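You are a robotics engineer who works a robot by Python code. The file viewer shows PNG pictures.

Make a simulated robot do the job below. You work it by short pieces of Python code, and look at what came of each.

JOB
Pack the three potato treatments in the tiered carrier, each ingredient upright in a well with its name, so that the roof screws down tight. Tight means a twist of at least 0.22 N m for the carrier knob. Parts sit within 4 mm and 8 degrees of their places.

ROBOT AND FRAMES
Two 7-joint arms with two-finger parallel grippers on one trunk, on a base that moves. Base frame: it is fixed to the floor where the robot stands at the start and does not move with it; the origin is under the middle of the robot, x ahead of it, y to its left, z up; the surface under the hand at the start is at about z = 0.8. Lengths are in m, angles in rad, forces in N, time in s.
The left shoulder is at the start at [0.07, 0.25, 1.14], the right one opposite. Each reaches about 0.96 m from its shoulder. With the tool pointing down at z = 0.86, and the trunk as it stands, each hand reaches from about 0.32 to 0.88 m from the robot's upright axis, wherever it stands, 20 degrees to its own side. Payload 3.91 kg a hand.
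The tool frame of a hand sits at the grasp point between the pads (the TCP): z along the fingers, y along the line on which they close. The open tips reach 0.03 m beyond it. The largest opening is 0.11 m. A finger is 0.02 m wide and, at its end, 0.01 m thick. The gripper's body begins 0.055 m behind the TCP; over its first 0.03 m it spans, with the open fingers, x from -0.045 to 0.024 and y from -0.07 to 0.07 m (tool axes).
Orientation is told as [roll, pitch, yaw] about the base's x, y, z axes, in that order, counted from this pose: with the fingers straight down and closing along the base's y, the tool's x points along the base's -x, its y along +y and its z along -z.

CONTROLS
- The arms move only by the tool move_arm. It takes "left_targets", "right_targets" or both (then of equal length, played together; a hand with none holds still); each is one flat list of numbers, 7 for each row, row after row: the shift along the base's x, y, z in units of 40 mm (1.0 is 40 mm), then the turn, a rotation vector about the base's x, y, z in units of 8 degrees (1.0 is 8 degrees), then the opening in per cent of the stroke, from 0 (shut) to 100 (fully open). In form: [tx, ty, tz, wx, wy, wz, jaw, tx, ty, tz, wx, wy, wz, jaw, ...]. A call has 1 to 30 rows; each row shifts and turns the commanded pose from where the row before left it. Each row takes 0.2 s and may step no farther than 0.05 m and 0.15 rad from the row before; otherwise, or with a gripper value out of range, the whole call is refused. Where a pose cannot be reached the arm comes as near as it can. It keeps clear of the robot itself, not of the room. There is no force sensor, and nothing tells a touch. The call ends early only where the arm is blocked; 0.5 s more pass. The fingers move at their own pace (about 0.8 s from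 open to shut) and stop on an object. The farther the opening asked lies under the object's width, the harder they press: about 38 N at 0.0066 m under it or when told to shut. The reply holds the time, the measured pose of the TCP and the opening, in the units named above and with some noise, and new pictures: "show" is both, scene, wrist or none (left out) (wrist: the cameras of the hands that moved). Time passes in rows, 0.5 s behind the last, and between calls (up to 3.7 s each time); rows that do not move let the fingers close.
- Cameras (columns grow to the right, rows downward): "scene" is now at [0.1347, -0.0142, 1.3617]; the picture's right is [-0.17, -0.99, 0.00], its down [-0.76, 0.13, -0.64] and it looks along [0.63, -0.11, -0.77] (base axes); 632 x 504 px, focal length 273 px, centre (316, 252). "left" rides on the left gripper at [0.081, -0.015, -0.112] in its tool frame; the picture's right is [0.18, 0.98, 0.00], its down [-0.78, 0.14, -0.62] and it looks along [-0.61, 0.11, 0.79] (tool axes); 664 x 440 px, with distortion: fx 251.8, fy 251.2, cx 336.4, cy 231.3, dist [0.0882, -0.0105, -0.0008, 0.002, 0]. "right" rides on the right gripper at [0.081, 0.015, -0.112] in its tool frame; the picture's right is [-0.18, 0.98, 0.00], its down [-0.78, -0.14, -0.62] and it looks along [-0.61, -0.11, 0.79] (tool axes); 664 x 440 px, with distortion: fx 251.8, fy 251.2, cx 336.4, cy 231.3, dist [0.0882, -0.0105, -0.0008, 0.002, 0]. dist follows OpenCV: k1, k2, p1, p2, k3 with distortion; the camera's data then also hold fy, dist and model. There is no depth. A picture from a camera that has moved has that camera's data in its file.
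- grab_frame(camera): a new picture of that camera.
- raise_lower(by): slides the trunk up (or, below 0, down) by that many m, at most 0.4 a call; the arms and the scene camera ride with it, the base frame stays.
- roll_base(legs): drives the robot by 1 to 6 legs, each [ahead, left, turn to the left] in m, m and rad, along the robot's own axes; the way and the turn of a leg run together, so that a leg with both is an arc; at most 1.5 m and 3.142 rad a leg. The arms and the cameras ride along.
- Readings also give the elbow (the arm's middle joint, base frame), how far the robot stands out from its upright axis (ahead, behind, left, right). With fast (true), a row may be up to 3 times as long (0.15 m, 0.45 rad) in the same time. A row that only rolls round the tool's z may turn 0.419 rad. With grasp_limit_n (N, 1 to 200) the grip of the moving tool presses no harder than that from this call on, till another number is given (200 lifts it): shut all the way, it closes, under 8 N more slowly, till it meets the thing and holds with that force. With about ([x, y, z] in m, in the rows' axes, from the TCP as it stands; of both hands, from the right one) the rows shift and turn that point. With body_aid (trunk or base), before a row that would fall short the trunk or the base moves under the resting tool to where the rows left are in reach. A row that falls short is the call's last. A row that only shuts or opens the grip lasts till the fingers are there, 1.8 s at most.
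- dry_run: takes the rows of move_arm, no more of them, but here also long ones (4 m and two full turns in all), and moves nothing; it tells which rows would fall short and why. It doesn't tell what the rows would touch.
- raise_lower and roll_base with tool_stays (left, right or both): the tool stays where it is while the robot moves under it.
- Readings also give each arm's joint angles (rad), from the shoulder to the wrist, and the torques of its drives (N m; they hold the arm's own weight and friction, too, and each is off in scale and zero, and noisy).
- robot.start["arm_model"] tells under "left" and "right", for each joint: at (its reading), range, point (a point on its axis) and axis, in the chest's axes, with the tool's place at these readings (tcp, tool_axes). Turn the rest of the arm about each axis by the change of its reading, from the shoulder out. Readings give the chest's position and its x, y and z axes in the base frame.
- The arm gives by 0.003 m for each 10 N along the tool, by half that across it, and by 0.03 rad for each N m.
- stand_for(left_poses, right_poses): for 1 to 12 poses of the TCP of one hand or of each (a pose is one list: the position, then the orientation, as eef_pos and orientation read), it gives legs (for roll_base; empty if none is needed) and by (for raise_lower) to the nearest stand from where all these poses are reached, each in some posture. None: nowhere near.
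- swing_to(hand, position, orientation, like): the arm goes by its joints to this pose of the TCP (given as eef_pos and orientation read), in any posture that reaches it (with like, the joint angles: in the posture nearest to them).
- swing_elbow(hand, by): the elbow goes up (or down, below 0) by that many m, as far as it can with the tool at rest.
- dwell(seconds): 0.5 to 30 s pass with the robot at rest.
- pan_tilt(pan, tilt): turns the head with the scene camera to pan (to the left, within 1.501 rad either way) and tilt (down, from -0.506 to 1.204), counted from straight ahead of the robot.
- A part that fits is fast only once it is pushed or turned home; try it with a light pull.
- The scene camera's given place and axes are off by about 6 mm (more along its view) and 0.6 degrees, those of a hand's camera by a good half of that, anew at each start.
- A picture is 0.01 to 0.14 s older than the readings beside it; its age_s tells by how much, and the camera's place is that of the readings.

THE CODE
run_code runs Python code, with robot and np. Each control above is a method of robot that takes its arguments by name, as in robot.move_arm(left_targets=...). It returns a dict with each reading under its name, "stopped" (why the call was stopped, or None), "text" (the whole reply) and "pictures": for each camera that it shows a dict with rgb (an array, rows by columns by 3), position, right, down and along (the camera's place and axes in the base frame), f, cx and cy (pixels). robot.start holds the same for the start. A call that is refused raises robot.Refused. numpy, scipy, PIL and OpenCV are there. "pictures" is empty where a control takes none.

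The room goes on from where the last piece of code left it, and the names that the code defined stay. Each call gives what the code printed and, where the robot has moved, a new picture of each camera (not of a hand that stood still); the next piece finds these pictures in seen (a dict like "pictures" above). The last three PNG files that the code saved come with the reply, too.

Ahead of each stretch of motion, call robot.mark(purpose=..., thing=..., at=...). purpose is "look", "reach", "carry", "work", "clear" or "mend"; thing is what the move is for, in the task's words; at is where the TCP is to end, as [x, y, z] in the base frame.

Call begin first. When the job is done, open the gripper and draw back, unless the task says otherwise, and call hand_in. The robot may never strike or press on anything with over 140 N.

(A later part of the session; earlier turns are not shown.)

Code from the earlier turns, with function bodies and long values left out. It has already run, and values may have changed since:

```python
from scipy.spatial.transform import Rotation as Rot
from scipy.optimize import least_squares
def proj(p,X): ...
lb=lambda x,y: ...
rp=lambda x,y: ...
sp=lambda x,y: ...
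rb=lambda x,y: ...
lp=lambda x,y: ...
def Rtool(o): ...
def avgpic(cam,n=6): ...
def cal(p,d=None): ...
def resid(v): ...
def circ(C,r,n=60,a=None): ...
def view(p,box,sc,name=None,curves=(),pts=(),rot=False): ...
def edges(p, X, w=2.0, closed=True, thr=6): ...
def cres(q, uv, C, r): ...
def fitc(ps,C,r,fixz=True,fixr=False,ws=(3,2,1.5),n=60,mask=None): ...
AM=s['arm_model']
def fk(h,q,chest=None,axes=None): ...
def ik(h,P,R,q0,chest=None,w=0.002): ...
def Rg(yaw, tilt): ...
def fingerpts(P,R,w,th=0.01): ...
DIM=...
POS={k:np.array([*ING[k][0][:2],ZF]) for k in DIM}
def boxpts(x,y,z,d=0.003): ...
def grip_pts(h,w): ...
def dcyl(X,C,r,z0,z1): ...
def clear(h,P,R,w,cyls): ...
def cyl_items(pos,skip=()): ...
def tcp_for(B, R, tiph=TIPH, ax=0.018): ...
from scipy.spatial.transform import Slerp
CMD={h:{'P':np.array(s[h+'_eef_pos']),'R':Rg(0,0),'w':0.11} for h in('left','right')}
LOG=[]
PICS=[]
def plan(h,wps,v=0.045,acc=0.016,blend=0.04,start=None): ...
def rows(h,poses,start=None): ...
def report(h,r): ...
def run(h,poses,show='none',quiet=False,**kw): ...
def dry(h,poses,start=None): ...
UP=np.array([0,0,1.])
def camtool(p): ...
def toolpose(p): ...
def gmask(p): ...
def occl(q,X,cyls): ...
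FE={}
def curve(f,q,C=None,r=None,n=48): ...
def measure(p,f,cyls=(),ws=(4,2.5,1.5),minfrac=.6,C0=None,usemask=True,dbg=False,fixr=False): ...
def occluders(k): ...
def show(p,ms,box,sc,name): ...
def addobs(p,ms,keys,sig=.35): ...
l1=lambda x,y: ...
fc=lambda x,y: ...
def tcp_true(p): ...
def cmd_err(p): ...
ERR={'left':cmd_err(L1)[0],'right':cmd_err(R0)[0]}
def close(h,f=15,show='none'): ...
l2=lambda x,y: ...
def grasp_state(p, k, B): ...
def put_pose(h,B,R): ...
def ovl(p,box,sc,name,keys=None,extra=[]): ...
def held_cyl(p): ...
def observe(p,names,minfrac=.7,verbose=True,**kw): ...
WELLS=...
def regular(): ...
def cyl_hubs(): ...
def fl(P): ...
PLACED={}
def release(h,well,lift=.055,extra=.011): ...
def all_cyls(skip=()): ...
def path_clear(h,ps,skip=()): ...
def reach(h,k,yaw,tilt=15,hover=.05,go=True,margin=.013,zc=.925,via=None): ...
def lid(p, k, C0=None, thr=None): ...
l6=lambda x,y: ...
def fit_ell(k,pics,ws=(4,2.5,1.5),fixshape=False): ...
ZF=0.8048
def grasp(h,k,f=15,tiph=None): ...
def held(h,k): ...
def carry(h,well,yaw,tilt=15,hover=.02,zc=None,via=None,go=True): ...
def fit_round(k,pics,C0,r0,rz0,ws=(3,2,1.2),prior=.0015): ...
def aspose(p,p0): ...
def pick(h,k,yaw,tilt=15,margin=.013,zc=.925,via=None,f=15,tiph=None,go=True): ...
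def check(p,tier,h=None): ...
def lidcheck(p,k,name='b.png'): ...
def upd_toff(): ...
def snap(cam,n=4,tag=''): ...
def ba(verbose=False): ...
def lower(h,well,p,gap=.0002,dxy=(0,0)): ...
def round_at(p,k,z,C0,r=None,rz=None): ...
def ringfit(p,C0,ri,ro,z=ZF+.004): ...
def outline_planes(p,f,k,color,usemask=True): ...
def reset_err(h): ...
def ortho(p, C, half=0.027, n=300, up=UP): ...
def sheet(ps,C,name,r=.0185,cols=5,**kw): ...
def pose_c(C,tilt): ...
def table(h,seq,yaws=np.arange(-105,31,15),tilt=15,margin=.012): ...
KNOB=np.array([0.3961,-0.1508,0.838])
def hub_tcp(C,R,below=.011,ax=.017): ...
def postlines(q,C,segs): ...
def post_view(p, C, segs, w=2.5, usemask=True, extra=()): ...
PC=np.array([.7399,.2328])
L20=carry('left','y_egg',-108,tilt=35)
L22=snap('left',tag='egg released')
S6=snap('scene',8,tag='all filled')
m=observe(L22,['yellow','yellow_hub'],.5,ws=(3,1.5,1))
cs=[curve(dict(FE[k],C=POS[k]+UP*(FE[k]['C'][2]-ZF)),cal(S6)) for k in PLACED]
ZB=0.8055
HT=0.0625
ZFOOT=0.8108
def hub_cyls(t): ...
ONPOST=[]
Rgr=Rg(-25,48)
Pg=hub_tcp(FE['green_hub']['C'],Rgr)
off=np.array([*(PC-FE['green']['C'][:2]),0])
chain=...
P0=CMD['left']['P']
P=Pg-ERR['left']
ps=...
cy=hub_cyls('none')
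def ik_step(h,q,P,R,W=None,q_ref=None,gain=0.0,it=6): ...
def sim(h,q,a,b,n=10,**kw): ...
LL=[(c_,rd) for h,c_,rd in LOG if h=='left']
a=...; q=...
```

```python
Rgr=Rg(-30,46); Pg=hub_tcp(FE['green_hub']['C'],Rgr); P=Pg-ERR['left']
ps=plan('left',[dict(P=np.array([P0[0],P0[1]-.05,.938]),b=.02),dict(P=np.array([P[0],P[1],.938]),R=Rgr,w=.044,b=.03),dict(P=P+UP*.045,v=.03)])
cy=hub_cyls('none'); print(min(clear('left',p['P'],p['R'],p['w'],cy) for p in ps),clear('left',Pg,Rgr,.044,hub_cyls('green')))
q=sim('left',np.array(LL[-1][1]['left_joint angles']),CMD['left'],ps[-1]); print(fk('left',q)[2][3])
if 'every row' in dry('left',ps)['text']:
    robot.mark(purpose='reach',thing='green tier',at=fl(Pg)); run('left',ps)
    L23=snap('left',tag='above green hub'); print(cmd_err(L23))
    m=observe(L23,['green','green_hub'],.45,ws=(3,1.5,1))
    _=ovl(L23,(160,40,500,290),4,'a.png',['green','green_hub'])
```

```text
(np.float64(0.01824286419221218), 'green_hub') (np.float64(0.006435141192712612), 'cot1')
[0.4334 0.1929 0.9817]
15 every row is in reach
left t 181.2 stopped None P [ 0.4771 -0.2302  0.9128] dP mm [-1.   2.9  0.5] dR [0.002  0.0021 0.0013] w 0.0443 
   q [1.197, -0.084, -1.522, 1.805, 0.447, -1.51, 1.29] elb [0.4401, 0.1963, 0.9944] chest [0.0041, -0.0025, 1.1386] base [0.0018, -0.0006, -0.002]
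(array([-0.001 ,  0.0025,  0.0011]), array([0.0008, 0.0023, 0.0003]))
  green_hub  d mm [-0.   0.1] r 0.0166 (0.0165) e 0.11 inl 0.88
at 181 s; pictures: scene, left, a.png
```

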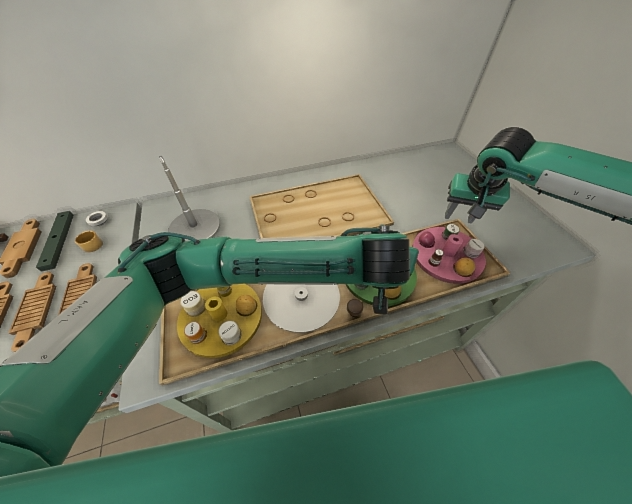

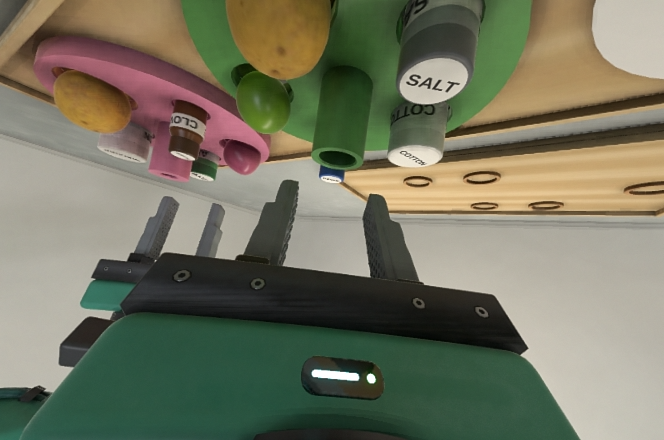

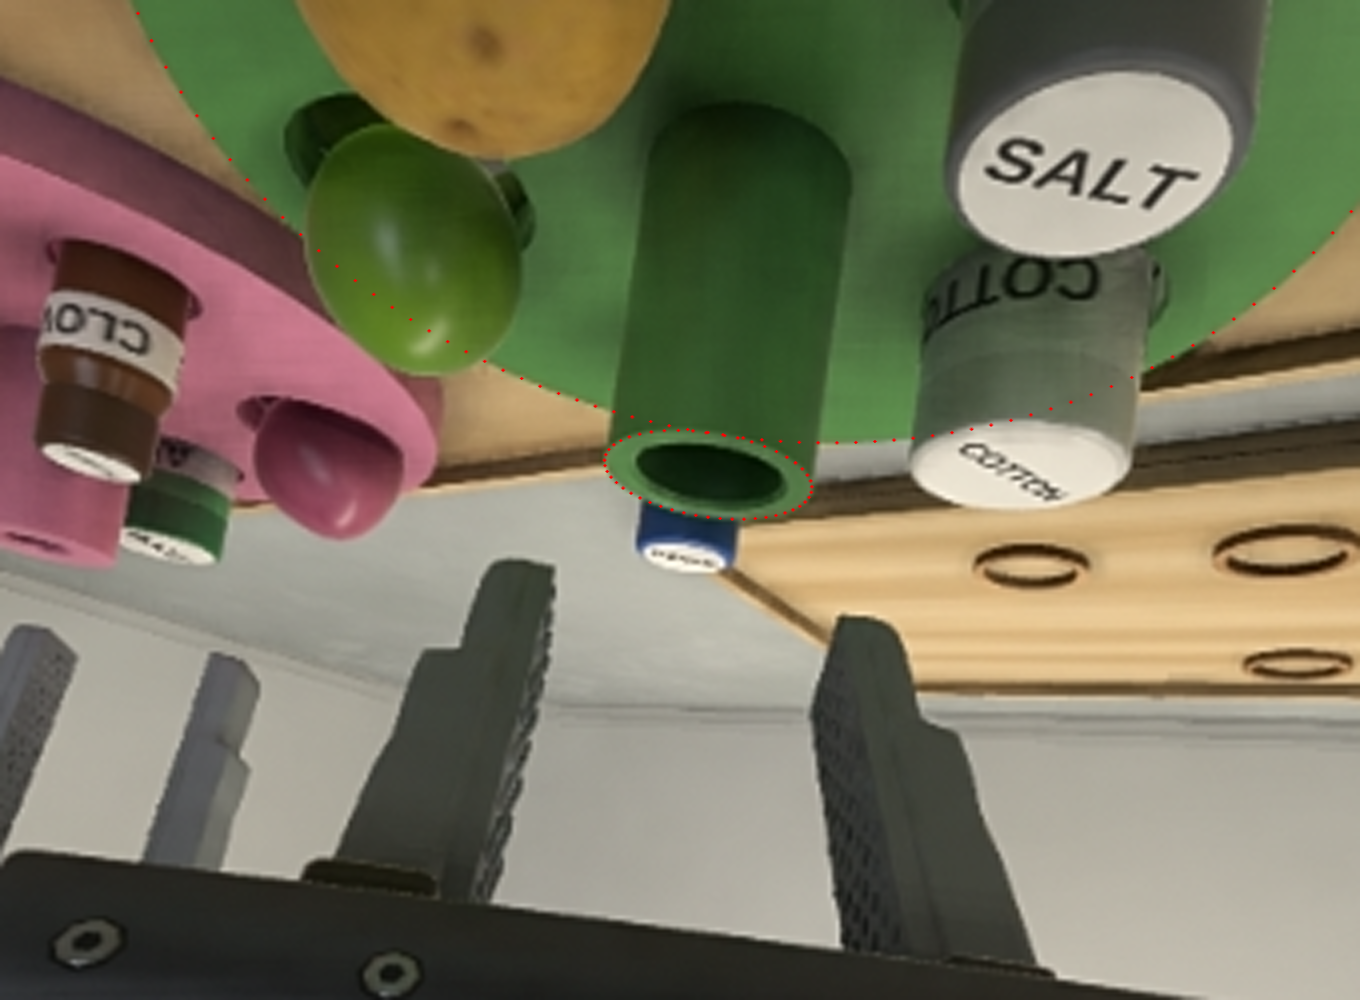

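```python
addobs(L23,m,['green_hub'],.6)
e=cmd_err(L23)[0]; P=Pg-e; P0=CMD['left']['P']
ps=plan('left',[dict(P=np.array([P[0],P[1],P0[2]-.015]),v=.02,b=.006),dict(P=P,v=.015)])
run('left',ps+[dict(ps[-1]),dict(ps[-1],w=0.0)],grasp_limit_n=40)
L24=snap('left',tag='green held'); print(cmd_err(L24))
def tier_overlay(p,Cb,name,box=(140,30,520,290),sc=4,extra=[]):
    Cb=np.array(Cb); q=cal(p)
    cs=[circ(Cb+UP*.0138,.09,150),circ(Cb,.09,150),circ(Cb+UP*HT,.0165,40),circ(Cb+UP*.0138,.0165,40)]+postlines(q,Cb[:2],[(Cb[2]+.0138,Cb[2]+HT,.0165)])
    return view(p,box,sc,name,cs+extra)
_=tier_overlay(L24,[*FE['green']['C'][:2],ZB],'a.png')
```

```text
left t 182.8 stopped None P [ 0.476  -0.2313  0.8689] dP mm [-1.3  3.1  1.2] dR [ 0.0015  0.0013 -0.0007] w 0.0316 
   q [1.143, -0.077, -1.59, 1.77, 0.379, -1.45, 1.316] elb [0.4313, 0.1994, 0.9738] chest [0.0042, -0.0031, 1.1394] base [0.0018, -0.0006, -0.002]
(array([-0.0016,  0.0024,  0.0018]), array([ 0.0014,  0.0015, -0.0003]))
at 183 s; pictures: scene, left, a.png
```

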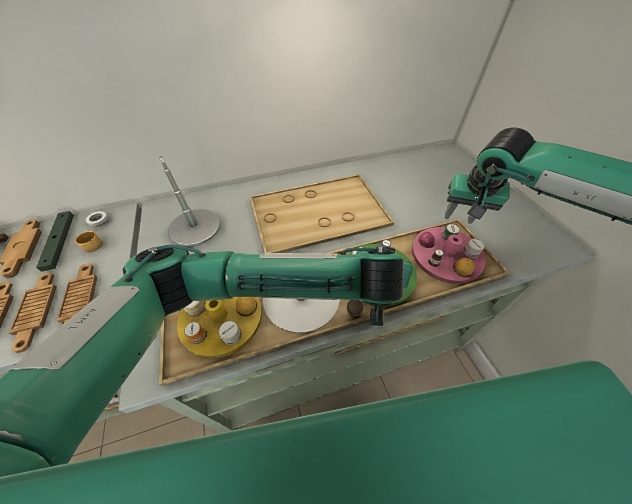

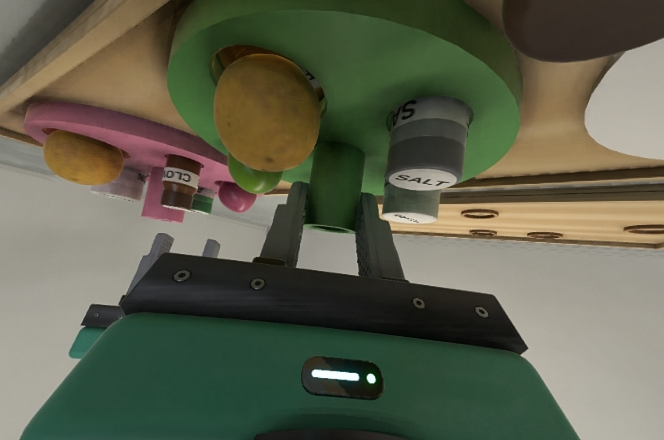

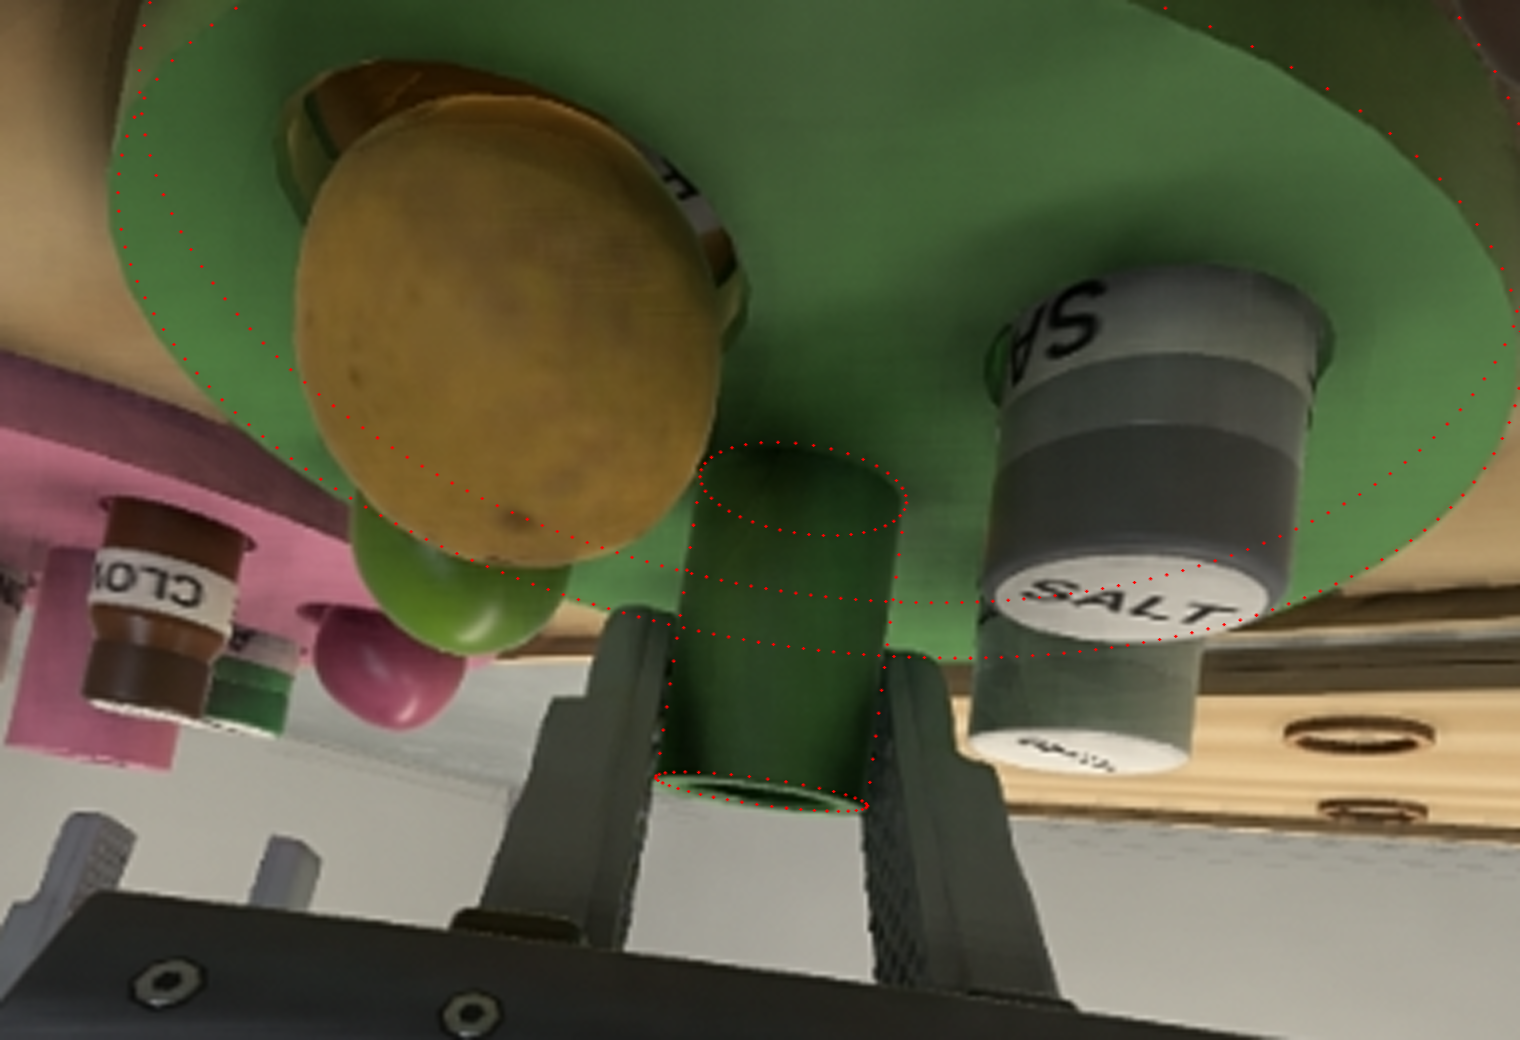

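```python
def tier_curves(q,Cb,ax):
    ax=ax/np.linalg.norm(ax); e1=np.cross([0,1.,0],ax); e1/=np.linalg.norm(e1); e2=np.cross(ax,e1); a=np.linspace(0,2*np.pi,160,endpoint=False)[:,None]
    ring=lambda h,r:Cb+ax*h+r*(np.cos(a)*e1+np.sin(a)*e2)
    d=Cb-q['position']; n=np.cross(ax,d); n/=np.linalg.norm(n); hs=np.linspace(.02,.045,10)[:,None]
    return [ring(.0138,.09),ring(0,.09),ring(HT,.0165)[::4],Cb+ax*hs+n*.0165,Cb+ax*hs-n*.0165]
def fit_tier(p,Cb,ax=UP,ws=(4,2.5,1.5),name=None,items=()):
    q=cal(p); Cb=np.array(Cb,float); ax=np.array(ax,float); H,W=p['rgb'].shape[:2]; v=np.r_[Cb,ax[:2]/ax[2]]
    cur=lambda v:tier_curves(q,v[:3],np.r_[v[3:5],1])
    for w in ws:
        E=[]
        for i,X in enumerate(cur(v)):
            uv,ok,g=edges(p,X,w,closed=i<3,thr=5); u0=proj(q,X); ui=np.clip(u0,0,[W-1,H-1]).astype(int)
            if i<2: ok&=(gmask(p)[ui[:,1],ui[:,0]]==0)&~occl(q,X,[(v[:3]+o,r,v[2],v[2]+hh) for o,r,hh in items]+[(v[:3],.0165,v[2]+.014,v[2]+HT)])
            if i==1:
                d=X-v[:3]; ok&=(d*(q['position']-X)).sum(1)>0.002
            t=(np.roll(u0,-1,0)-np.roll(u0,1,0)) if i<3 else np.gradient(u0,axis=0); t/=np.linalg.norm(t,axis=1,keepdims=True)
            E.append((uv,np.stack([t[:,1],-t[:,0]],1),ok))
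        f=lambda v:np.concatenate([((proj(q,X)-uv)*n).sum(1)[ok] for X,(uv,n,ok) in zip(cur(v),E)])
        o=least_squares(f,v,loss='cauchy',f_scale=.4,x_scale=[.001]*3+[.01]*2); v=o.x
    if name: view(p,(130,0,540,280),3.6,name,cur(v))
    a=np.r_[v[3:5],1]; print('tier bottom',v[:3],'tilt deg',np.degrees(v[3:5]).round(2),'med',np.median(abs(o.fun)).round(2),'n',len(o.fun))
    return v[:3],a/np.linalg.norm(a)
def tier_items(t,Rz=np.eye(3)):
    return [(Rz@np.array([*(POS[k]-FE[t]['C'])[:2],0]),DIM[k][0],DIM[k][1]+.005) for k,w in PLACED.items() if w in WELLS[t]]
Cb,ax=fit_tier(L24,[*FE['green']['C'][:2],ZB],items=tier_items('green'))
Pt,Rt=tcp_true(L24); TH=dict(b=Rt.T@(Cb-Pt),ax=Rt.T@ax,b0=Rt.T@(np.array([*FE['green']['C'][:2],ZB])-Pt),up=Rt.T@UP); print(TH)
def smooth_carry(h,P1,R1,nz=20,n0=4,n=29,zmid=None):
    P0=CMD[h]['P']; sl=Slerp([0,1],Rot.from_matrix([CMD[h]['R'],R1])); cs=lambda t:(1-np.cos(np.pi*np.clip(t,0,1)))/2; out=[]
    for k in range(1,n+1):
        a=cs((k-n0)/(n-n0)); b=cs(k/nz); out.append(dict(P=np.r_[P0[:2]+(P1-P0)[:2]*a,P0[2]+(P1[2]-P0[2])*b],R=sl(a).as_matrix(),w=0.0))
    return out
reset_err('left'); R1_=CMD['left']['R']
P1=np.array([*PC,1.043])-R1_@TH['b0']-ERR['left']
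ps=smooth_carry('left',P1,R1_)
print([(round(np.linalg.norm((p['P']+p['R']@TH['b0'])[:2]-PC),3),round((p['P']+p['R']@TH['b0'])[2],3)) for p in ps])
if 'every row' in dry('left',ps)['text']:
    robot.mark(purpose='carry',thing='green tier',at=fl(np.array([*PC,ZFOOT])-R1_@TH['b0'])); run('left',ps)
    L25=snap('left',tag='green over post'); S7=snap('scene',8,tag='green over post'); print(cmd_err(L25))
    Pt,Rt=tcp_true(L25); Cb,ax=fit_tier(L25,Pt+Rt@TH['b'],Rt@TH['ax'],name='a.png',items=tier_items('green'))
    print('in hand shift mm',np.round((Rt.T@(Cb-Pt)-TH['b'])*1000,1),'tilt change deg',np.degrees(Rt.T@ax-TH['ax']).round(2))
```

```text
tier bottom [ 0.4863 -0.2383  0.8064] tilt deg [ 0.1 -0. ] med 0.22 n 151
{'b': array([ 0.0368, -0.0003,  0.0528]), 'ax': array([-0.719 ,  0.0013, -0.695 ]), 'b0': array([0.0371, 0.0003, 0.0537]), 'up': array([-0.718 ,  0.0005, -0.6961])}
[(np.float64(0.536), np.float64(0.805)), (np.float64(0.536), np.float64(0.81)), (np.float64(0.536), np.float64(0.817)), (np.float64(0.536), np.float64(0.826)), (np.float64(0.534), np.float64(0.839)), (np.float64(0.527), np.float64(0.853)), (np.float64(0.517), np.float64(0.869)), (np.float64(0.503), np.float64(0.886)), (np.float64(0.485), np.float64(0.904)), (np.float64(0.463), np.float64(0.923)), (np.float64(0.439), np.float64(0.941)), (np.float64(0.412), np.float64(0.959)), (np.float64(0.382), np.float64(0.977)), (np.float64(0.351), np.float64(0.993)), (np.float64(0.318), np.float64(1.007)), (np.float64(0.285), np.float64(1.019)), (np.float64(0.251), np.float64(1.029)), (np.float64(0.218), np.float64(1.036)), (np.float64(0.185), np.float64(1.04)), (np.float64(0.154), np.float64(1.042)), (np.float64(0.125), np.float64(1.042)), (np.float64(0.098), np.float64(1.042)), (np.float64(0.073), np.float64(1.042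)), (np.float64(0.052), np.float64(1.042)), (np.float64(0.034), np.float64(1.042)), (np.float64(0.019), np.float64(1.042)), (np.float64(0.009), np.float64(1.042)), (np.float64(0.003), np.float64(1.042)), (np.float64(0.002), np.float64(1.042))]
29 every row is in reach
left t 189.6 stopped None P [0.7299 0.2396 1.1063] dP mm [-0.5  2.1  0.7] dR [ 0.003   0.0039 -0.0007] w 0.0316 
   q [1.36, 0.815, -0.993, 1.66, 1.258, -1.222, 0.243] elb [0.353, 0.5324, 1.0896] chest [0.0044, 0.0002, 1.1397] base [0.0018, -0.0006, -0.002]
(array([-0.0015,  0.0021,  0.0014]), array([ 0.0027,  0.0047, -0.0002]))
tier bottom [0.7392 0.2333 1.044 ] tilt deg [ 0.24 -0.08] med 0.22 n 149
in hand shift mm [-0. -0. -0.] tilt change deg [ 0.03 -0.02 -0.03]
at 190 s; pictures: scene, left, a.png
```

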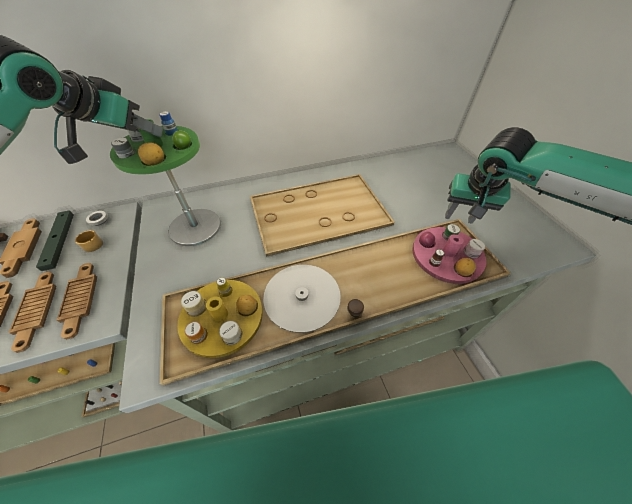

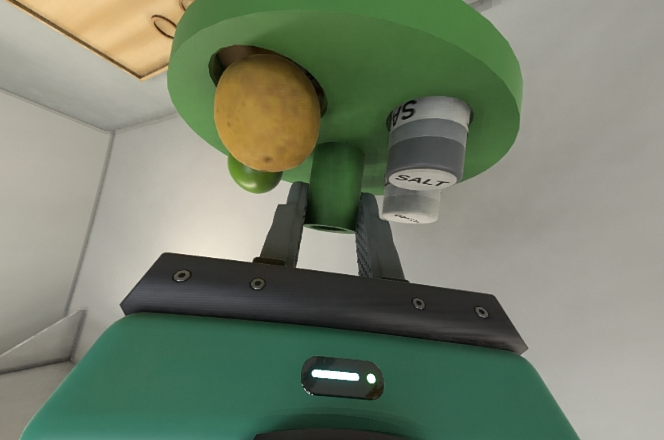

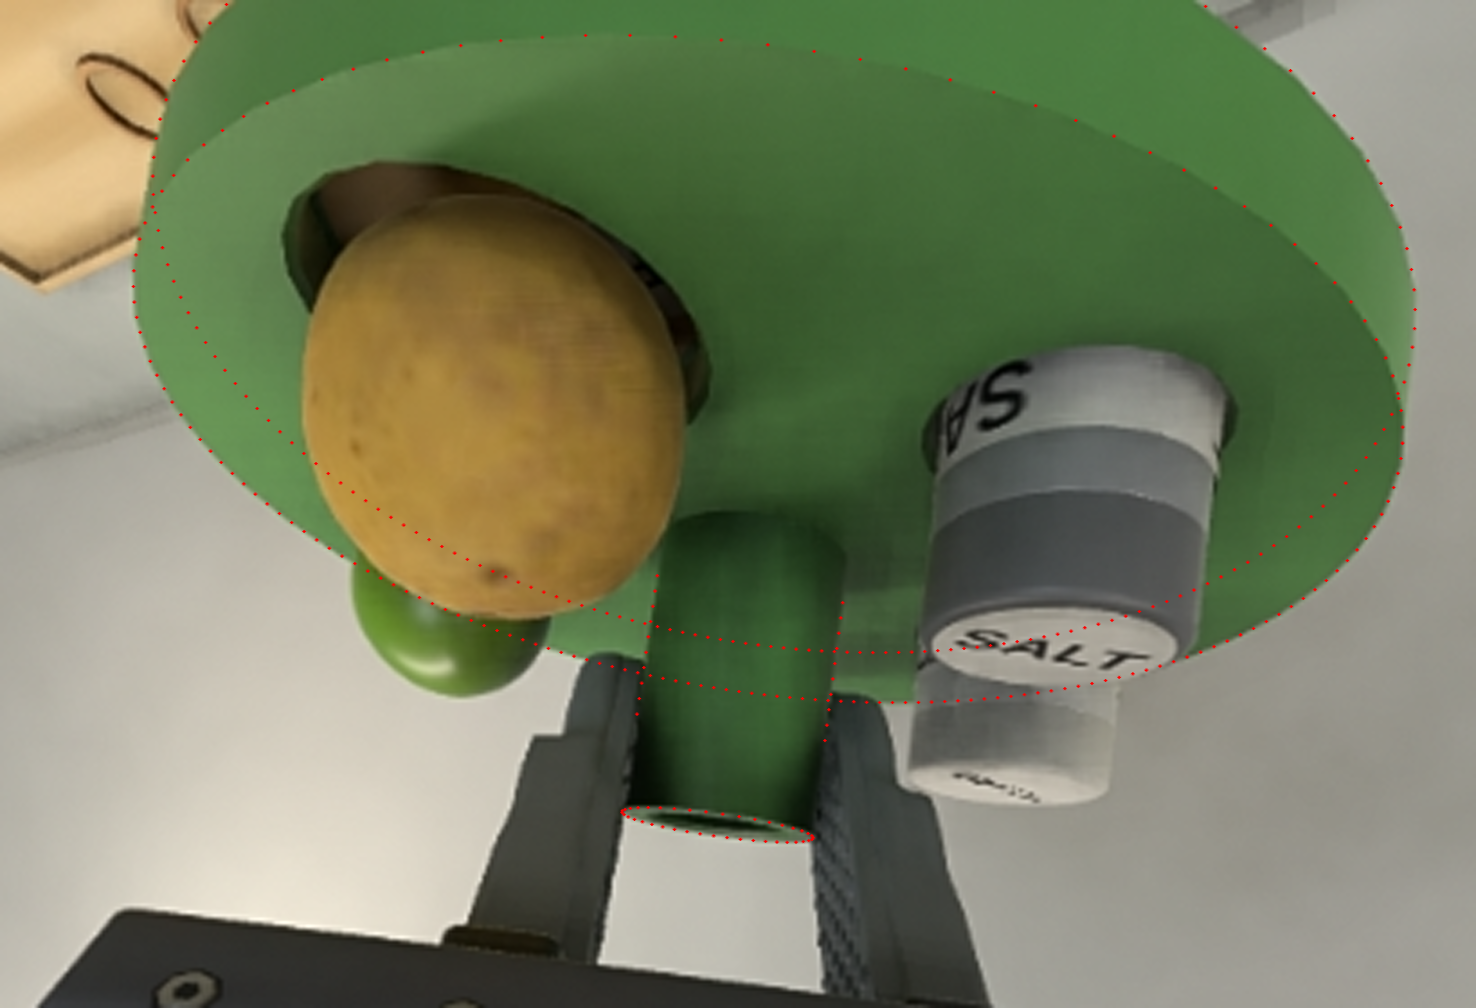

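```python
import inspect
h='left'
robot.mark(purpose='carry',thing='green tier',at=[0.731,0.237,0.872])
P0=CMD[h]['P'].copy()
P1=P0+np.array([0.0007,-0.0005,-0.008]); P2=P1.copy(); P2[2]=P0[2]-(1.044-0.884)
ps=plan(h,[dict(P=P1,v=.014),dict(P=P2,v=.014)],v=.014,acc=.004,blend=.004)
print(len(ps)); r=run(h,ps)
p=snap('left',4,'green on post mid'); print(len(PICS)-1)
P,Rt=tcp_true(p); Cb=P+Rt@TH['b']; print(Cb,Rt@TH['ax'])
Cb2,ax2=fit_tier(p,Cb,Rt@TH['ax'],name='a.png',items=tier_items('green',np.eye(3)) if False else ())
view(p,(130,0,540,300),3.4,'b.png',postlines(cal(p),PC,[(0.95,0.997,.0058),(0.997,1.03,.004)]))
```

```text
15
left t 193.0 stopped None P [0.7296 0.241  0.9455] dP mm [-1.5  4.  -0.1] dR [ 0.0018  0.0045 -0.0021] w 0.0316 
   q [1.091, 0.845, -1.051, 1.681, 1.091, -0.962, 0.246] elb [0.3231, 0.5384, 1.0242] chest [0.0057, -0.0004, 1.1432] base [0.0018, -0.0006, -0.002]
79
[0.7401 0.2339 0.8829] [ 0.0039 -0.0016  1.    ]
tier bottom [0.7401 0.2338 0.883 ] tilt deg [ 0.15 -0.09] med 0.25 n 175
at 193 s; pictures: scene, left, a.png, b.png
```

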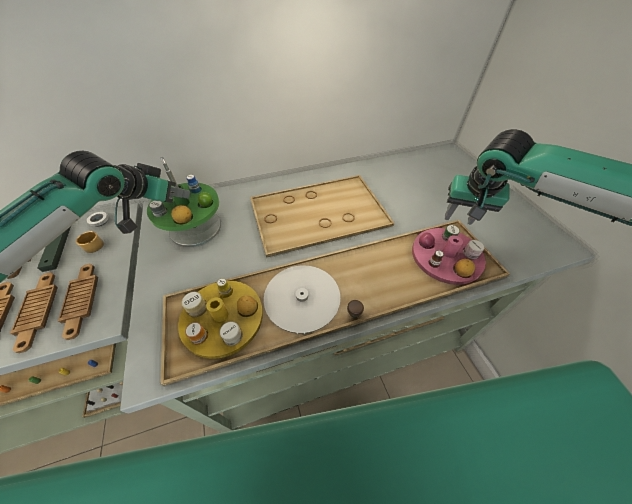

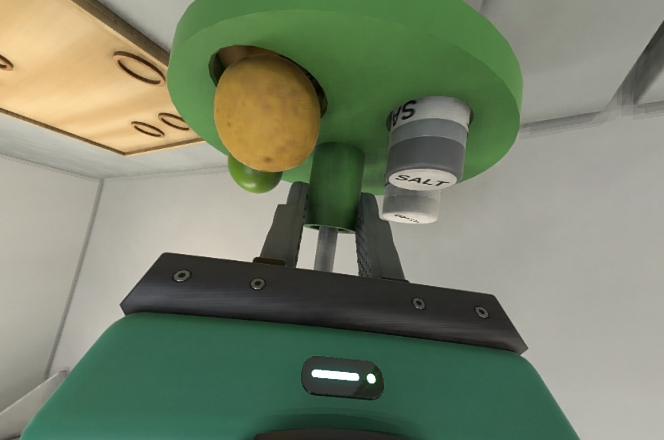

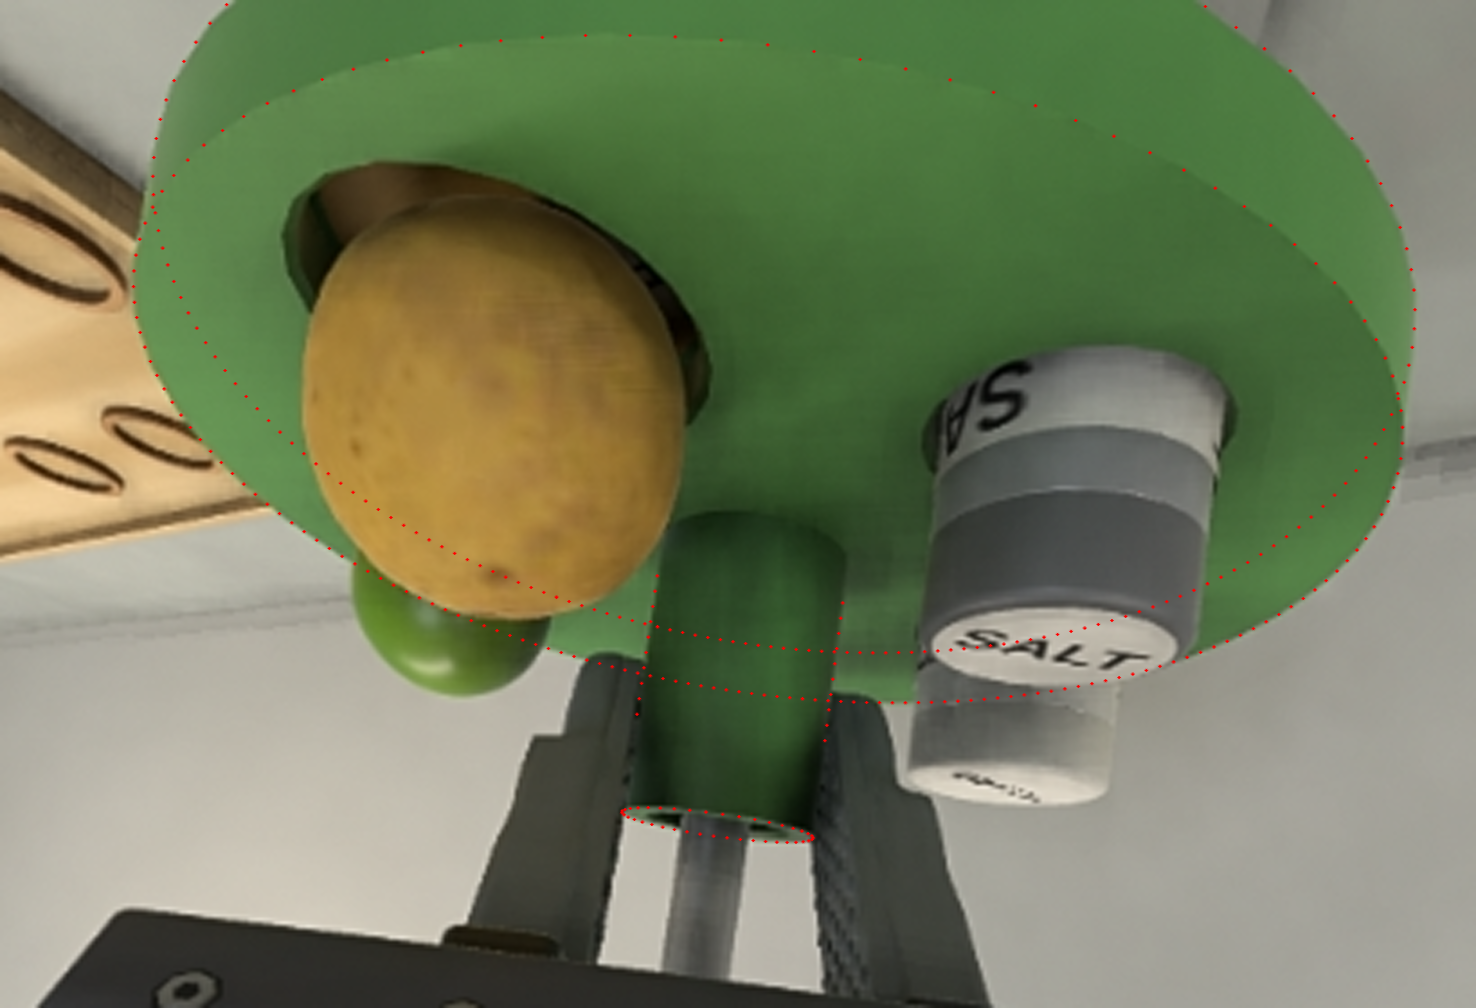

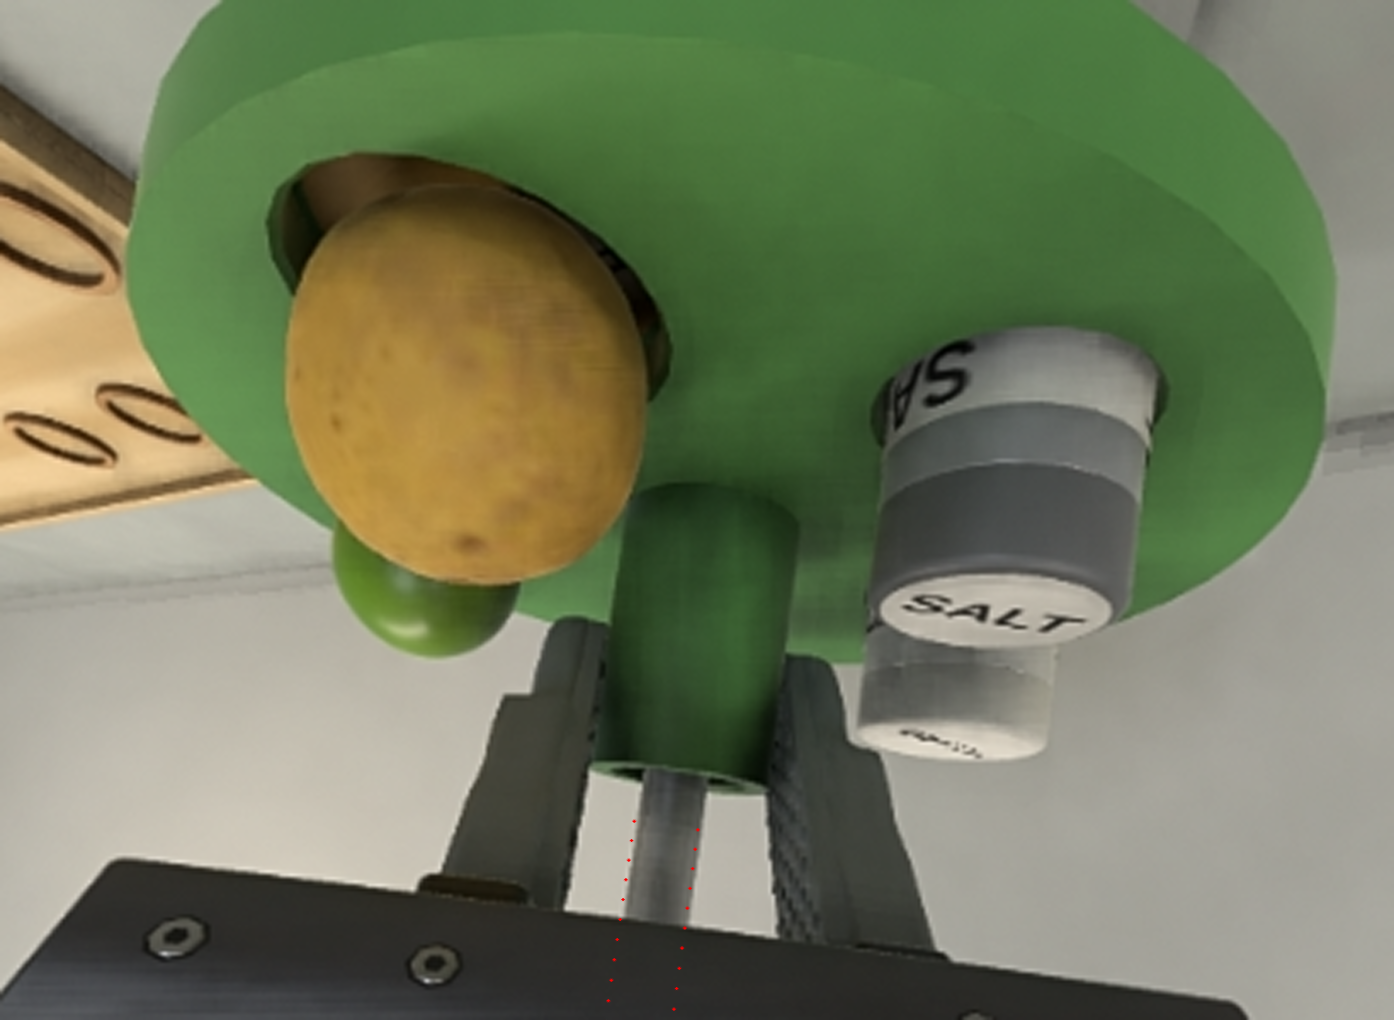

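```python
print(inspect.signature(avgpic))
pl=PICS[-1]
print(post_view(pl,PC,[(0.943,0.972,.0058)],usemask=False))
ps_=avgpic('scene',10)
q=cal(ps_)
view(ps_,(120,140,240,260),10,'a.png',[circ(Cb2+UP*HT,.0165,40),circ(Cb2+UP*.0138,.09,100)]+postlines(q,PC,[(0.95,0.997,.0058),(0.997,1.03,.004)]))
view(ps_,(120,140,240,260),10,'b.png')
```

```text
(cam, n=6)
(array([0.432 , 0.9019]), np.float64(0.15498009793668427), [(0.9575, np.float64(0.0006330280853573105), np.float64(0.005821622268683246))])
at 193 s; pictures: a.png, b.png
```

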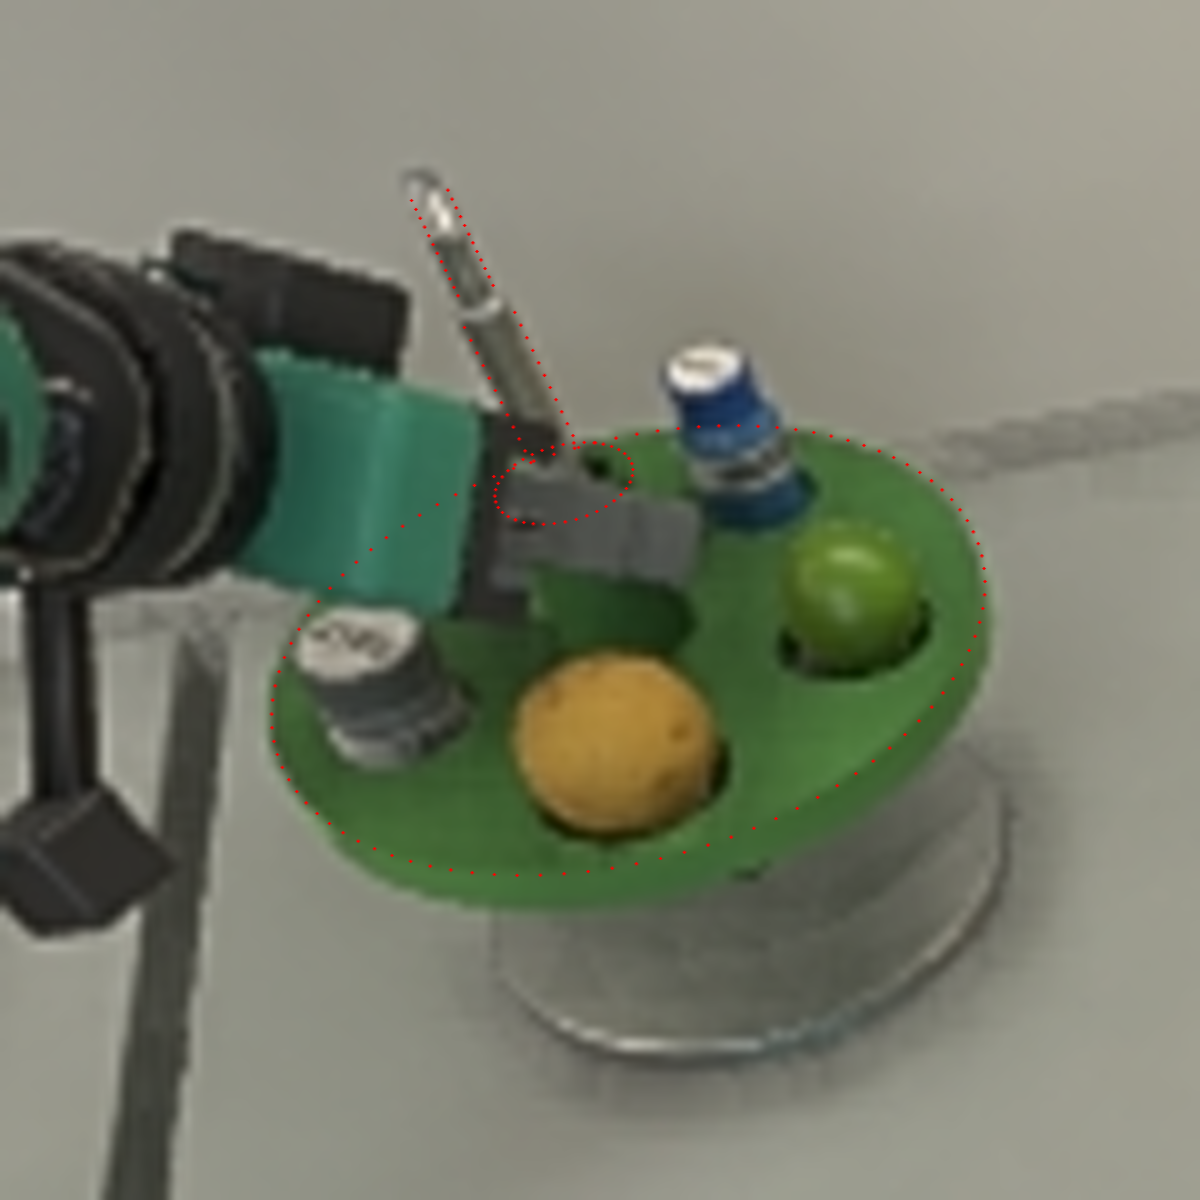

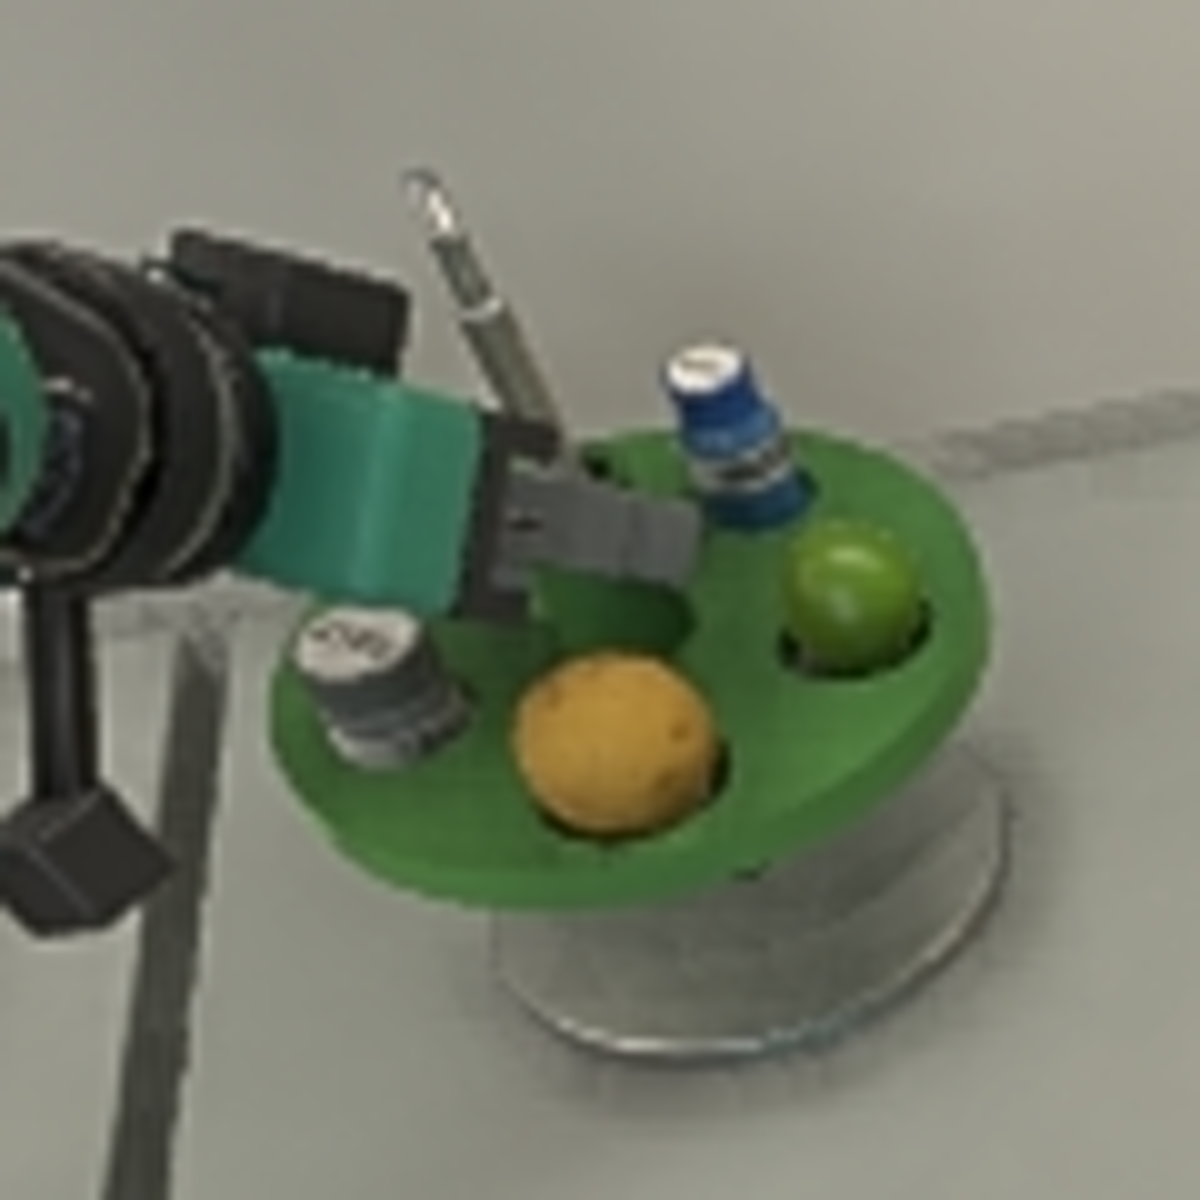

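```python
h='left'
P0=CMD[h]['P'].copy(); R=CMD[h]['R']
P1=P0+[-.0001,-.0003,-(0.883-0.863)]
ps=plan(h,[dict(P=P1)],v=.0035,acc=.003); print(len(ps)); r=run(h,ps)
p=snap('left',3,'green over step'); P,Rt=tcp_true(p); Cb=P+Rt@TH['b']; print(Cb)
Cb2,ax2=fit_tier(p,Cb,Rt@TH['ax']); print(post_view(p,PC,[(0.935,0.955,.0058)],usemask=False))
print([k for k in r if 'torq' in k], r.get('left_joint_torques'))
if abs(Cb2[2]-0.863)<0.002 and np.degrees(np.arccos(ax2[2]))<1.0:
    P2=P1+[0,0,-(Cb2[2]-(ZFOOT+0.004))]; P3=P2+[0,0,-0.0042]
    ps=plan(h,[dict(P=P2,v=.01),dict(P=P3,v=.002)],v=.01,acc=.003,blend=0); print(len(ps)); r=run(h,ps)
    p=snap('left',4,'green on foot'); P,Rt=tcp_true(p); Cb=P+Rt@TH['b']; print(Cb)
    Cb2,ax2=fit_tier(p,Cb,Rt@TH['ax'],name='a.png'); print(r.get('left_joint_torques'))
print(r['text'])
```

```text
6
left t 194.4 stopped None P [0.7303 0.2394 0.9266] dP mm [-0.7  2.7  1. ] dR [ 0.0035 -0.0022  0.0019] w 0.0316 
   q [1.058, 0.84, -1.056, 1.674, 1.063, -0.927, 0.248] elb [0.3169, 0.5345, 1.0128] chest [0.0059, -0.0003, 1.1432] base [0.0018, -0.0006, -0.002]
[0.7405 0.2333 0.8635]
tier bottom [0.7405 0.2333 0.8636] tilt deg [-0.15 -0.12] med 0.25 n 176
(array([0.4273, 0.9041]), np.float64(0.15481098044407046), [(0.9450000000000001, np.float64(0.0010285797571118749), np.float64(0.005838940058213914))])
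['left_joint torques', 'right_joint torques'] None
10
left t 196.4 stopped None P [0.73   0.2383 0.8765] dP mm [-1.   1.6  3.8] dR [0.002  0.0021 0.0003] w 0.0316 
   q [1.007, 0.829, -1.096, 1.637, 1.025, -0.843, 0.246] elb [0.314, 0.5346, 0.9921] chest [0.0041, -0.0001, 1.1387] base [0.0018, -0.0006, -0.002]
[0.7405 0.2321 0.814 ]
tier bottom [0.7406 0.232  0.8141] tilt deg [-0.03 -0.01] med 0.25 n 178
None
time: 196.4
left_eef_pos: [0.73, 0.2383, 0.8765]
left_orientation: [0.001, -0.8, -0.524]
left_gripper_width: 0.0316
left_joint angles: [1.007, 0.829, -1.096, 1.637, 1.025, -0.843, 0.246]
left_joint torques: [21.01, 4.29, 9.91, 7.46, 0.55, 0.07, -0.39]
left_elbow: [0.314, 0.5346, 0.9921]
right_eef_pos: [0.5644, -0.4608, 0.9124]
right_orientation: [0.0, -0.26, -0.469]
right_gripper_width: 0.045
right_joint angles: [1.475, 1.29, -1.567, 1.881, -1.857, 1.368, -2.044]
right_joint torques: [16.17, 0.1, 8.77, 1.06, -0.49, -0.26, 0.16]
right_elbow: [0.2001, -0.6281, 1.1256]
left joints allow a turn about the tool's z of: [4.363, -3.84]
trunk travel left (down, up): [-0.575, 0.365]
robot x, y, heading: [0.0018, -0.0006, -0.002]
stands out: [0.767, 0.29, 0.617, 0.701]
chest position: [0.0041, -0.0001, 1.1387]
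chest axes: [[1.0, 0.0, -0.0037], [0.0, 1.0, 0.0005], [0.0037, -0.0005, 1.0]]
head pan, tilt: [-0.173, 0.874]
at 196 s; pictures: scene, left, a.png
```

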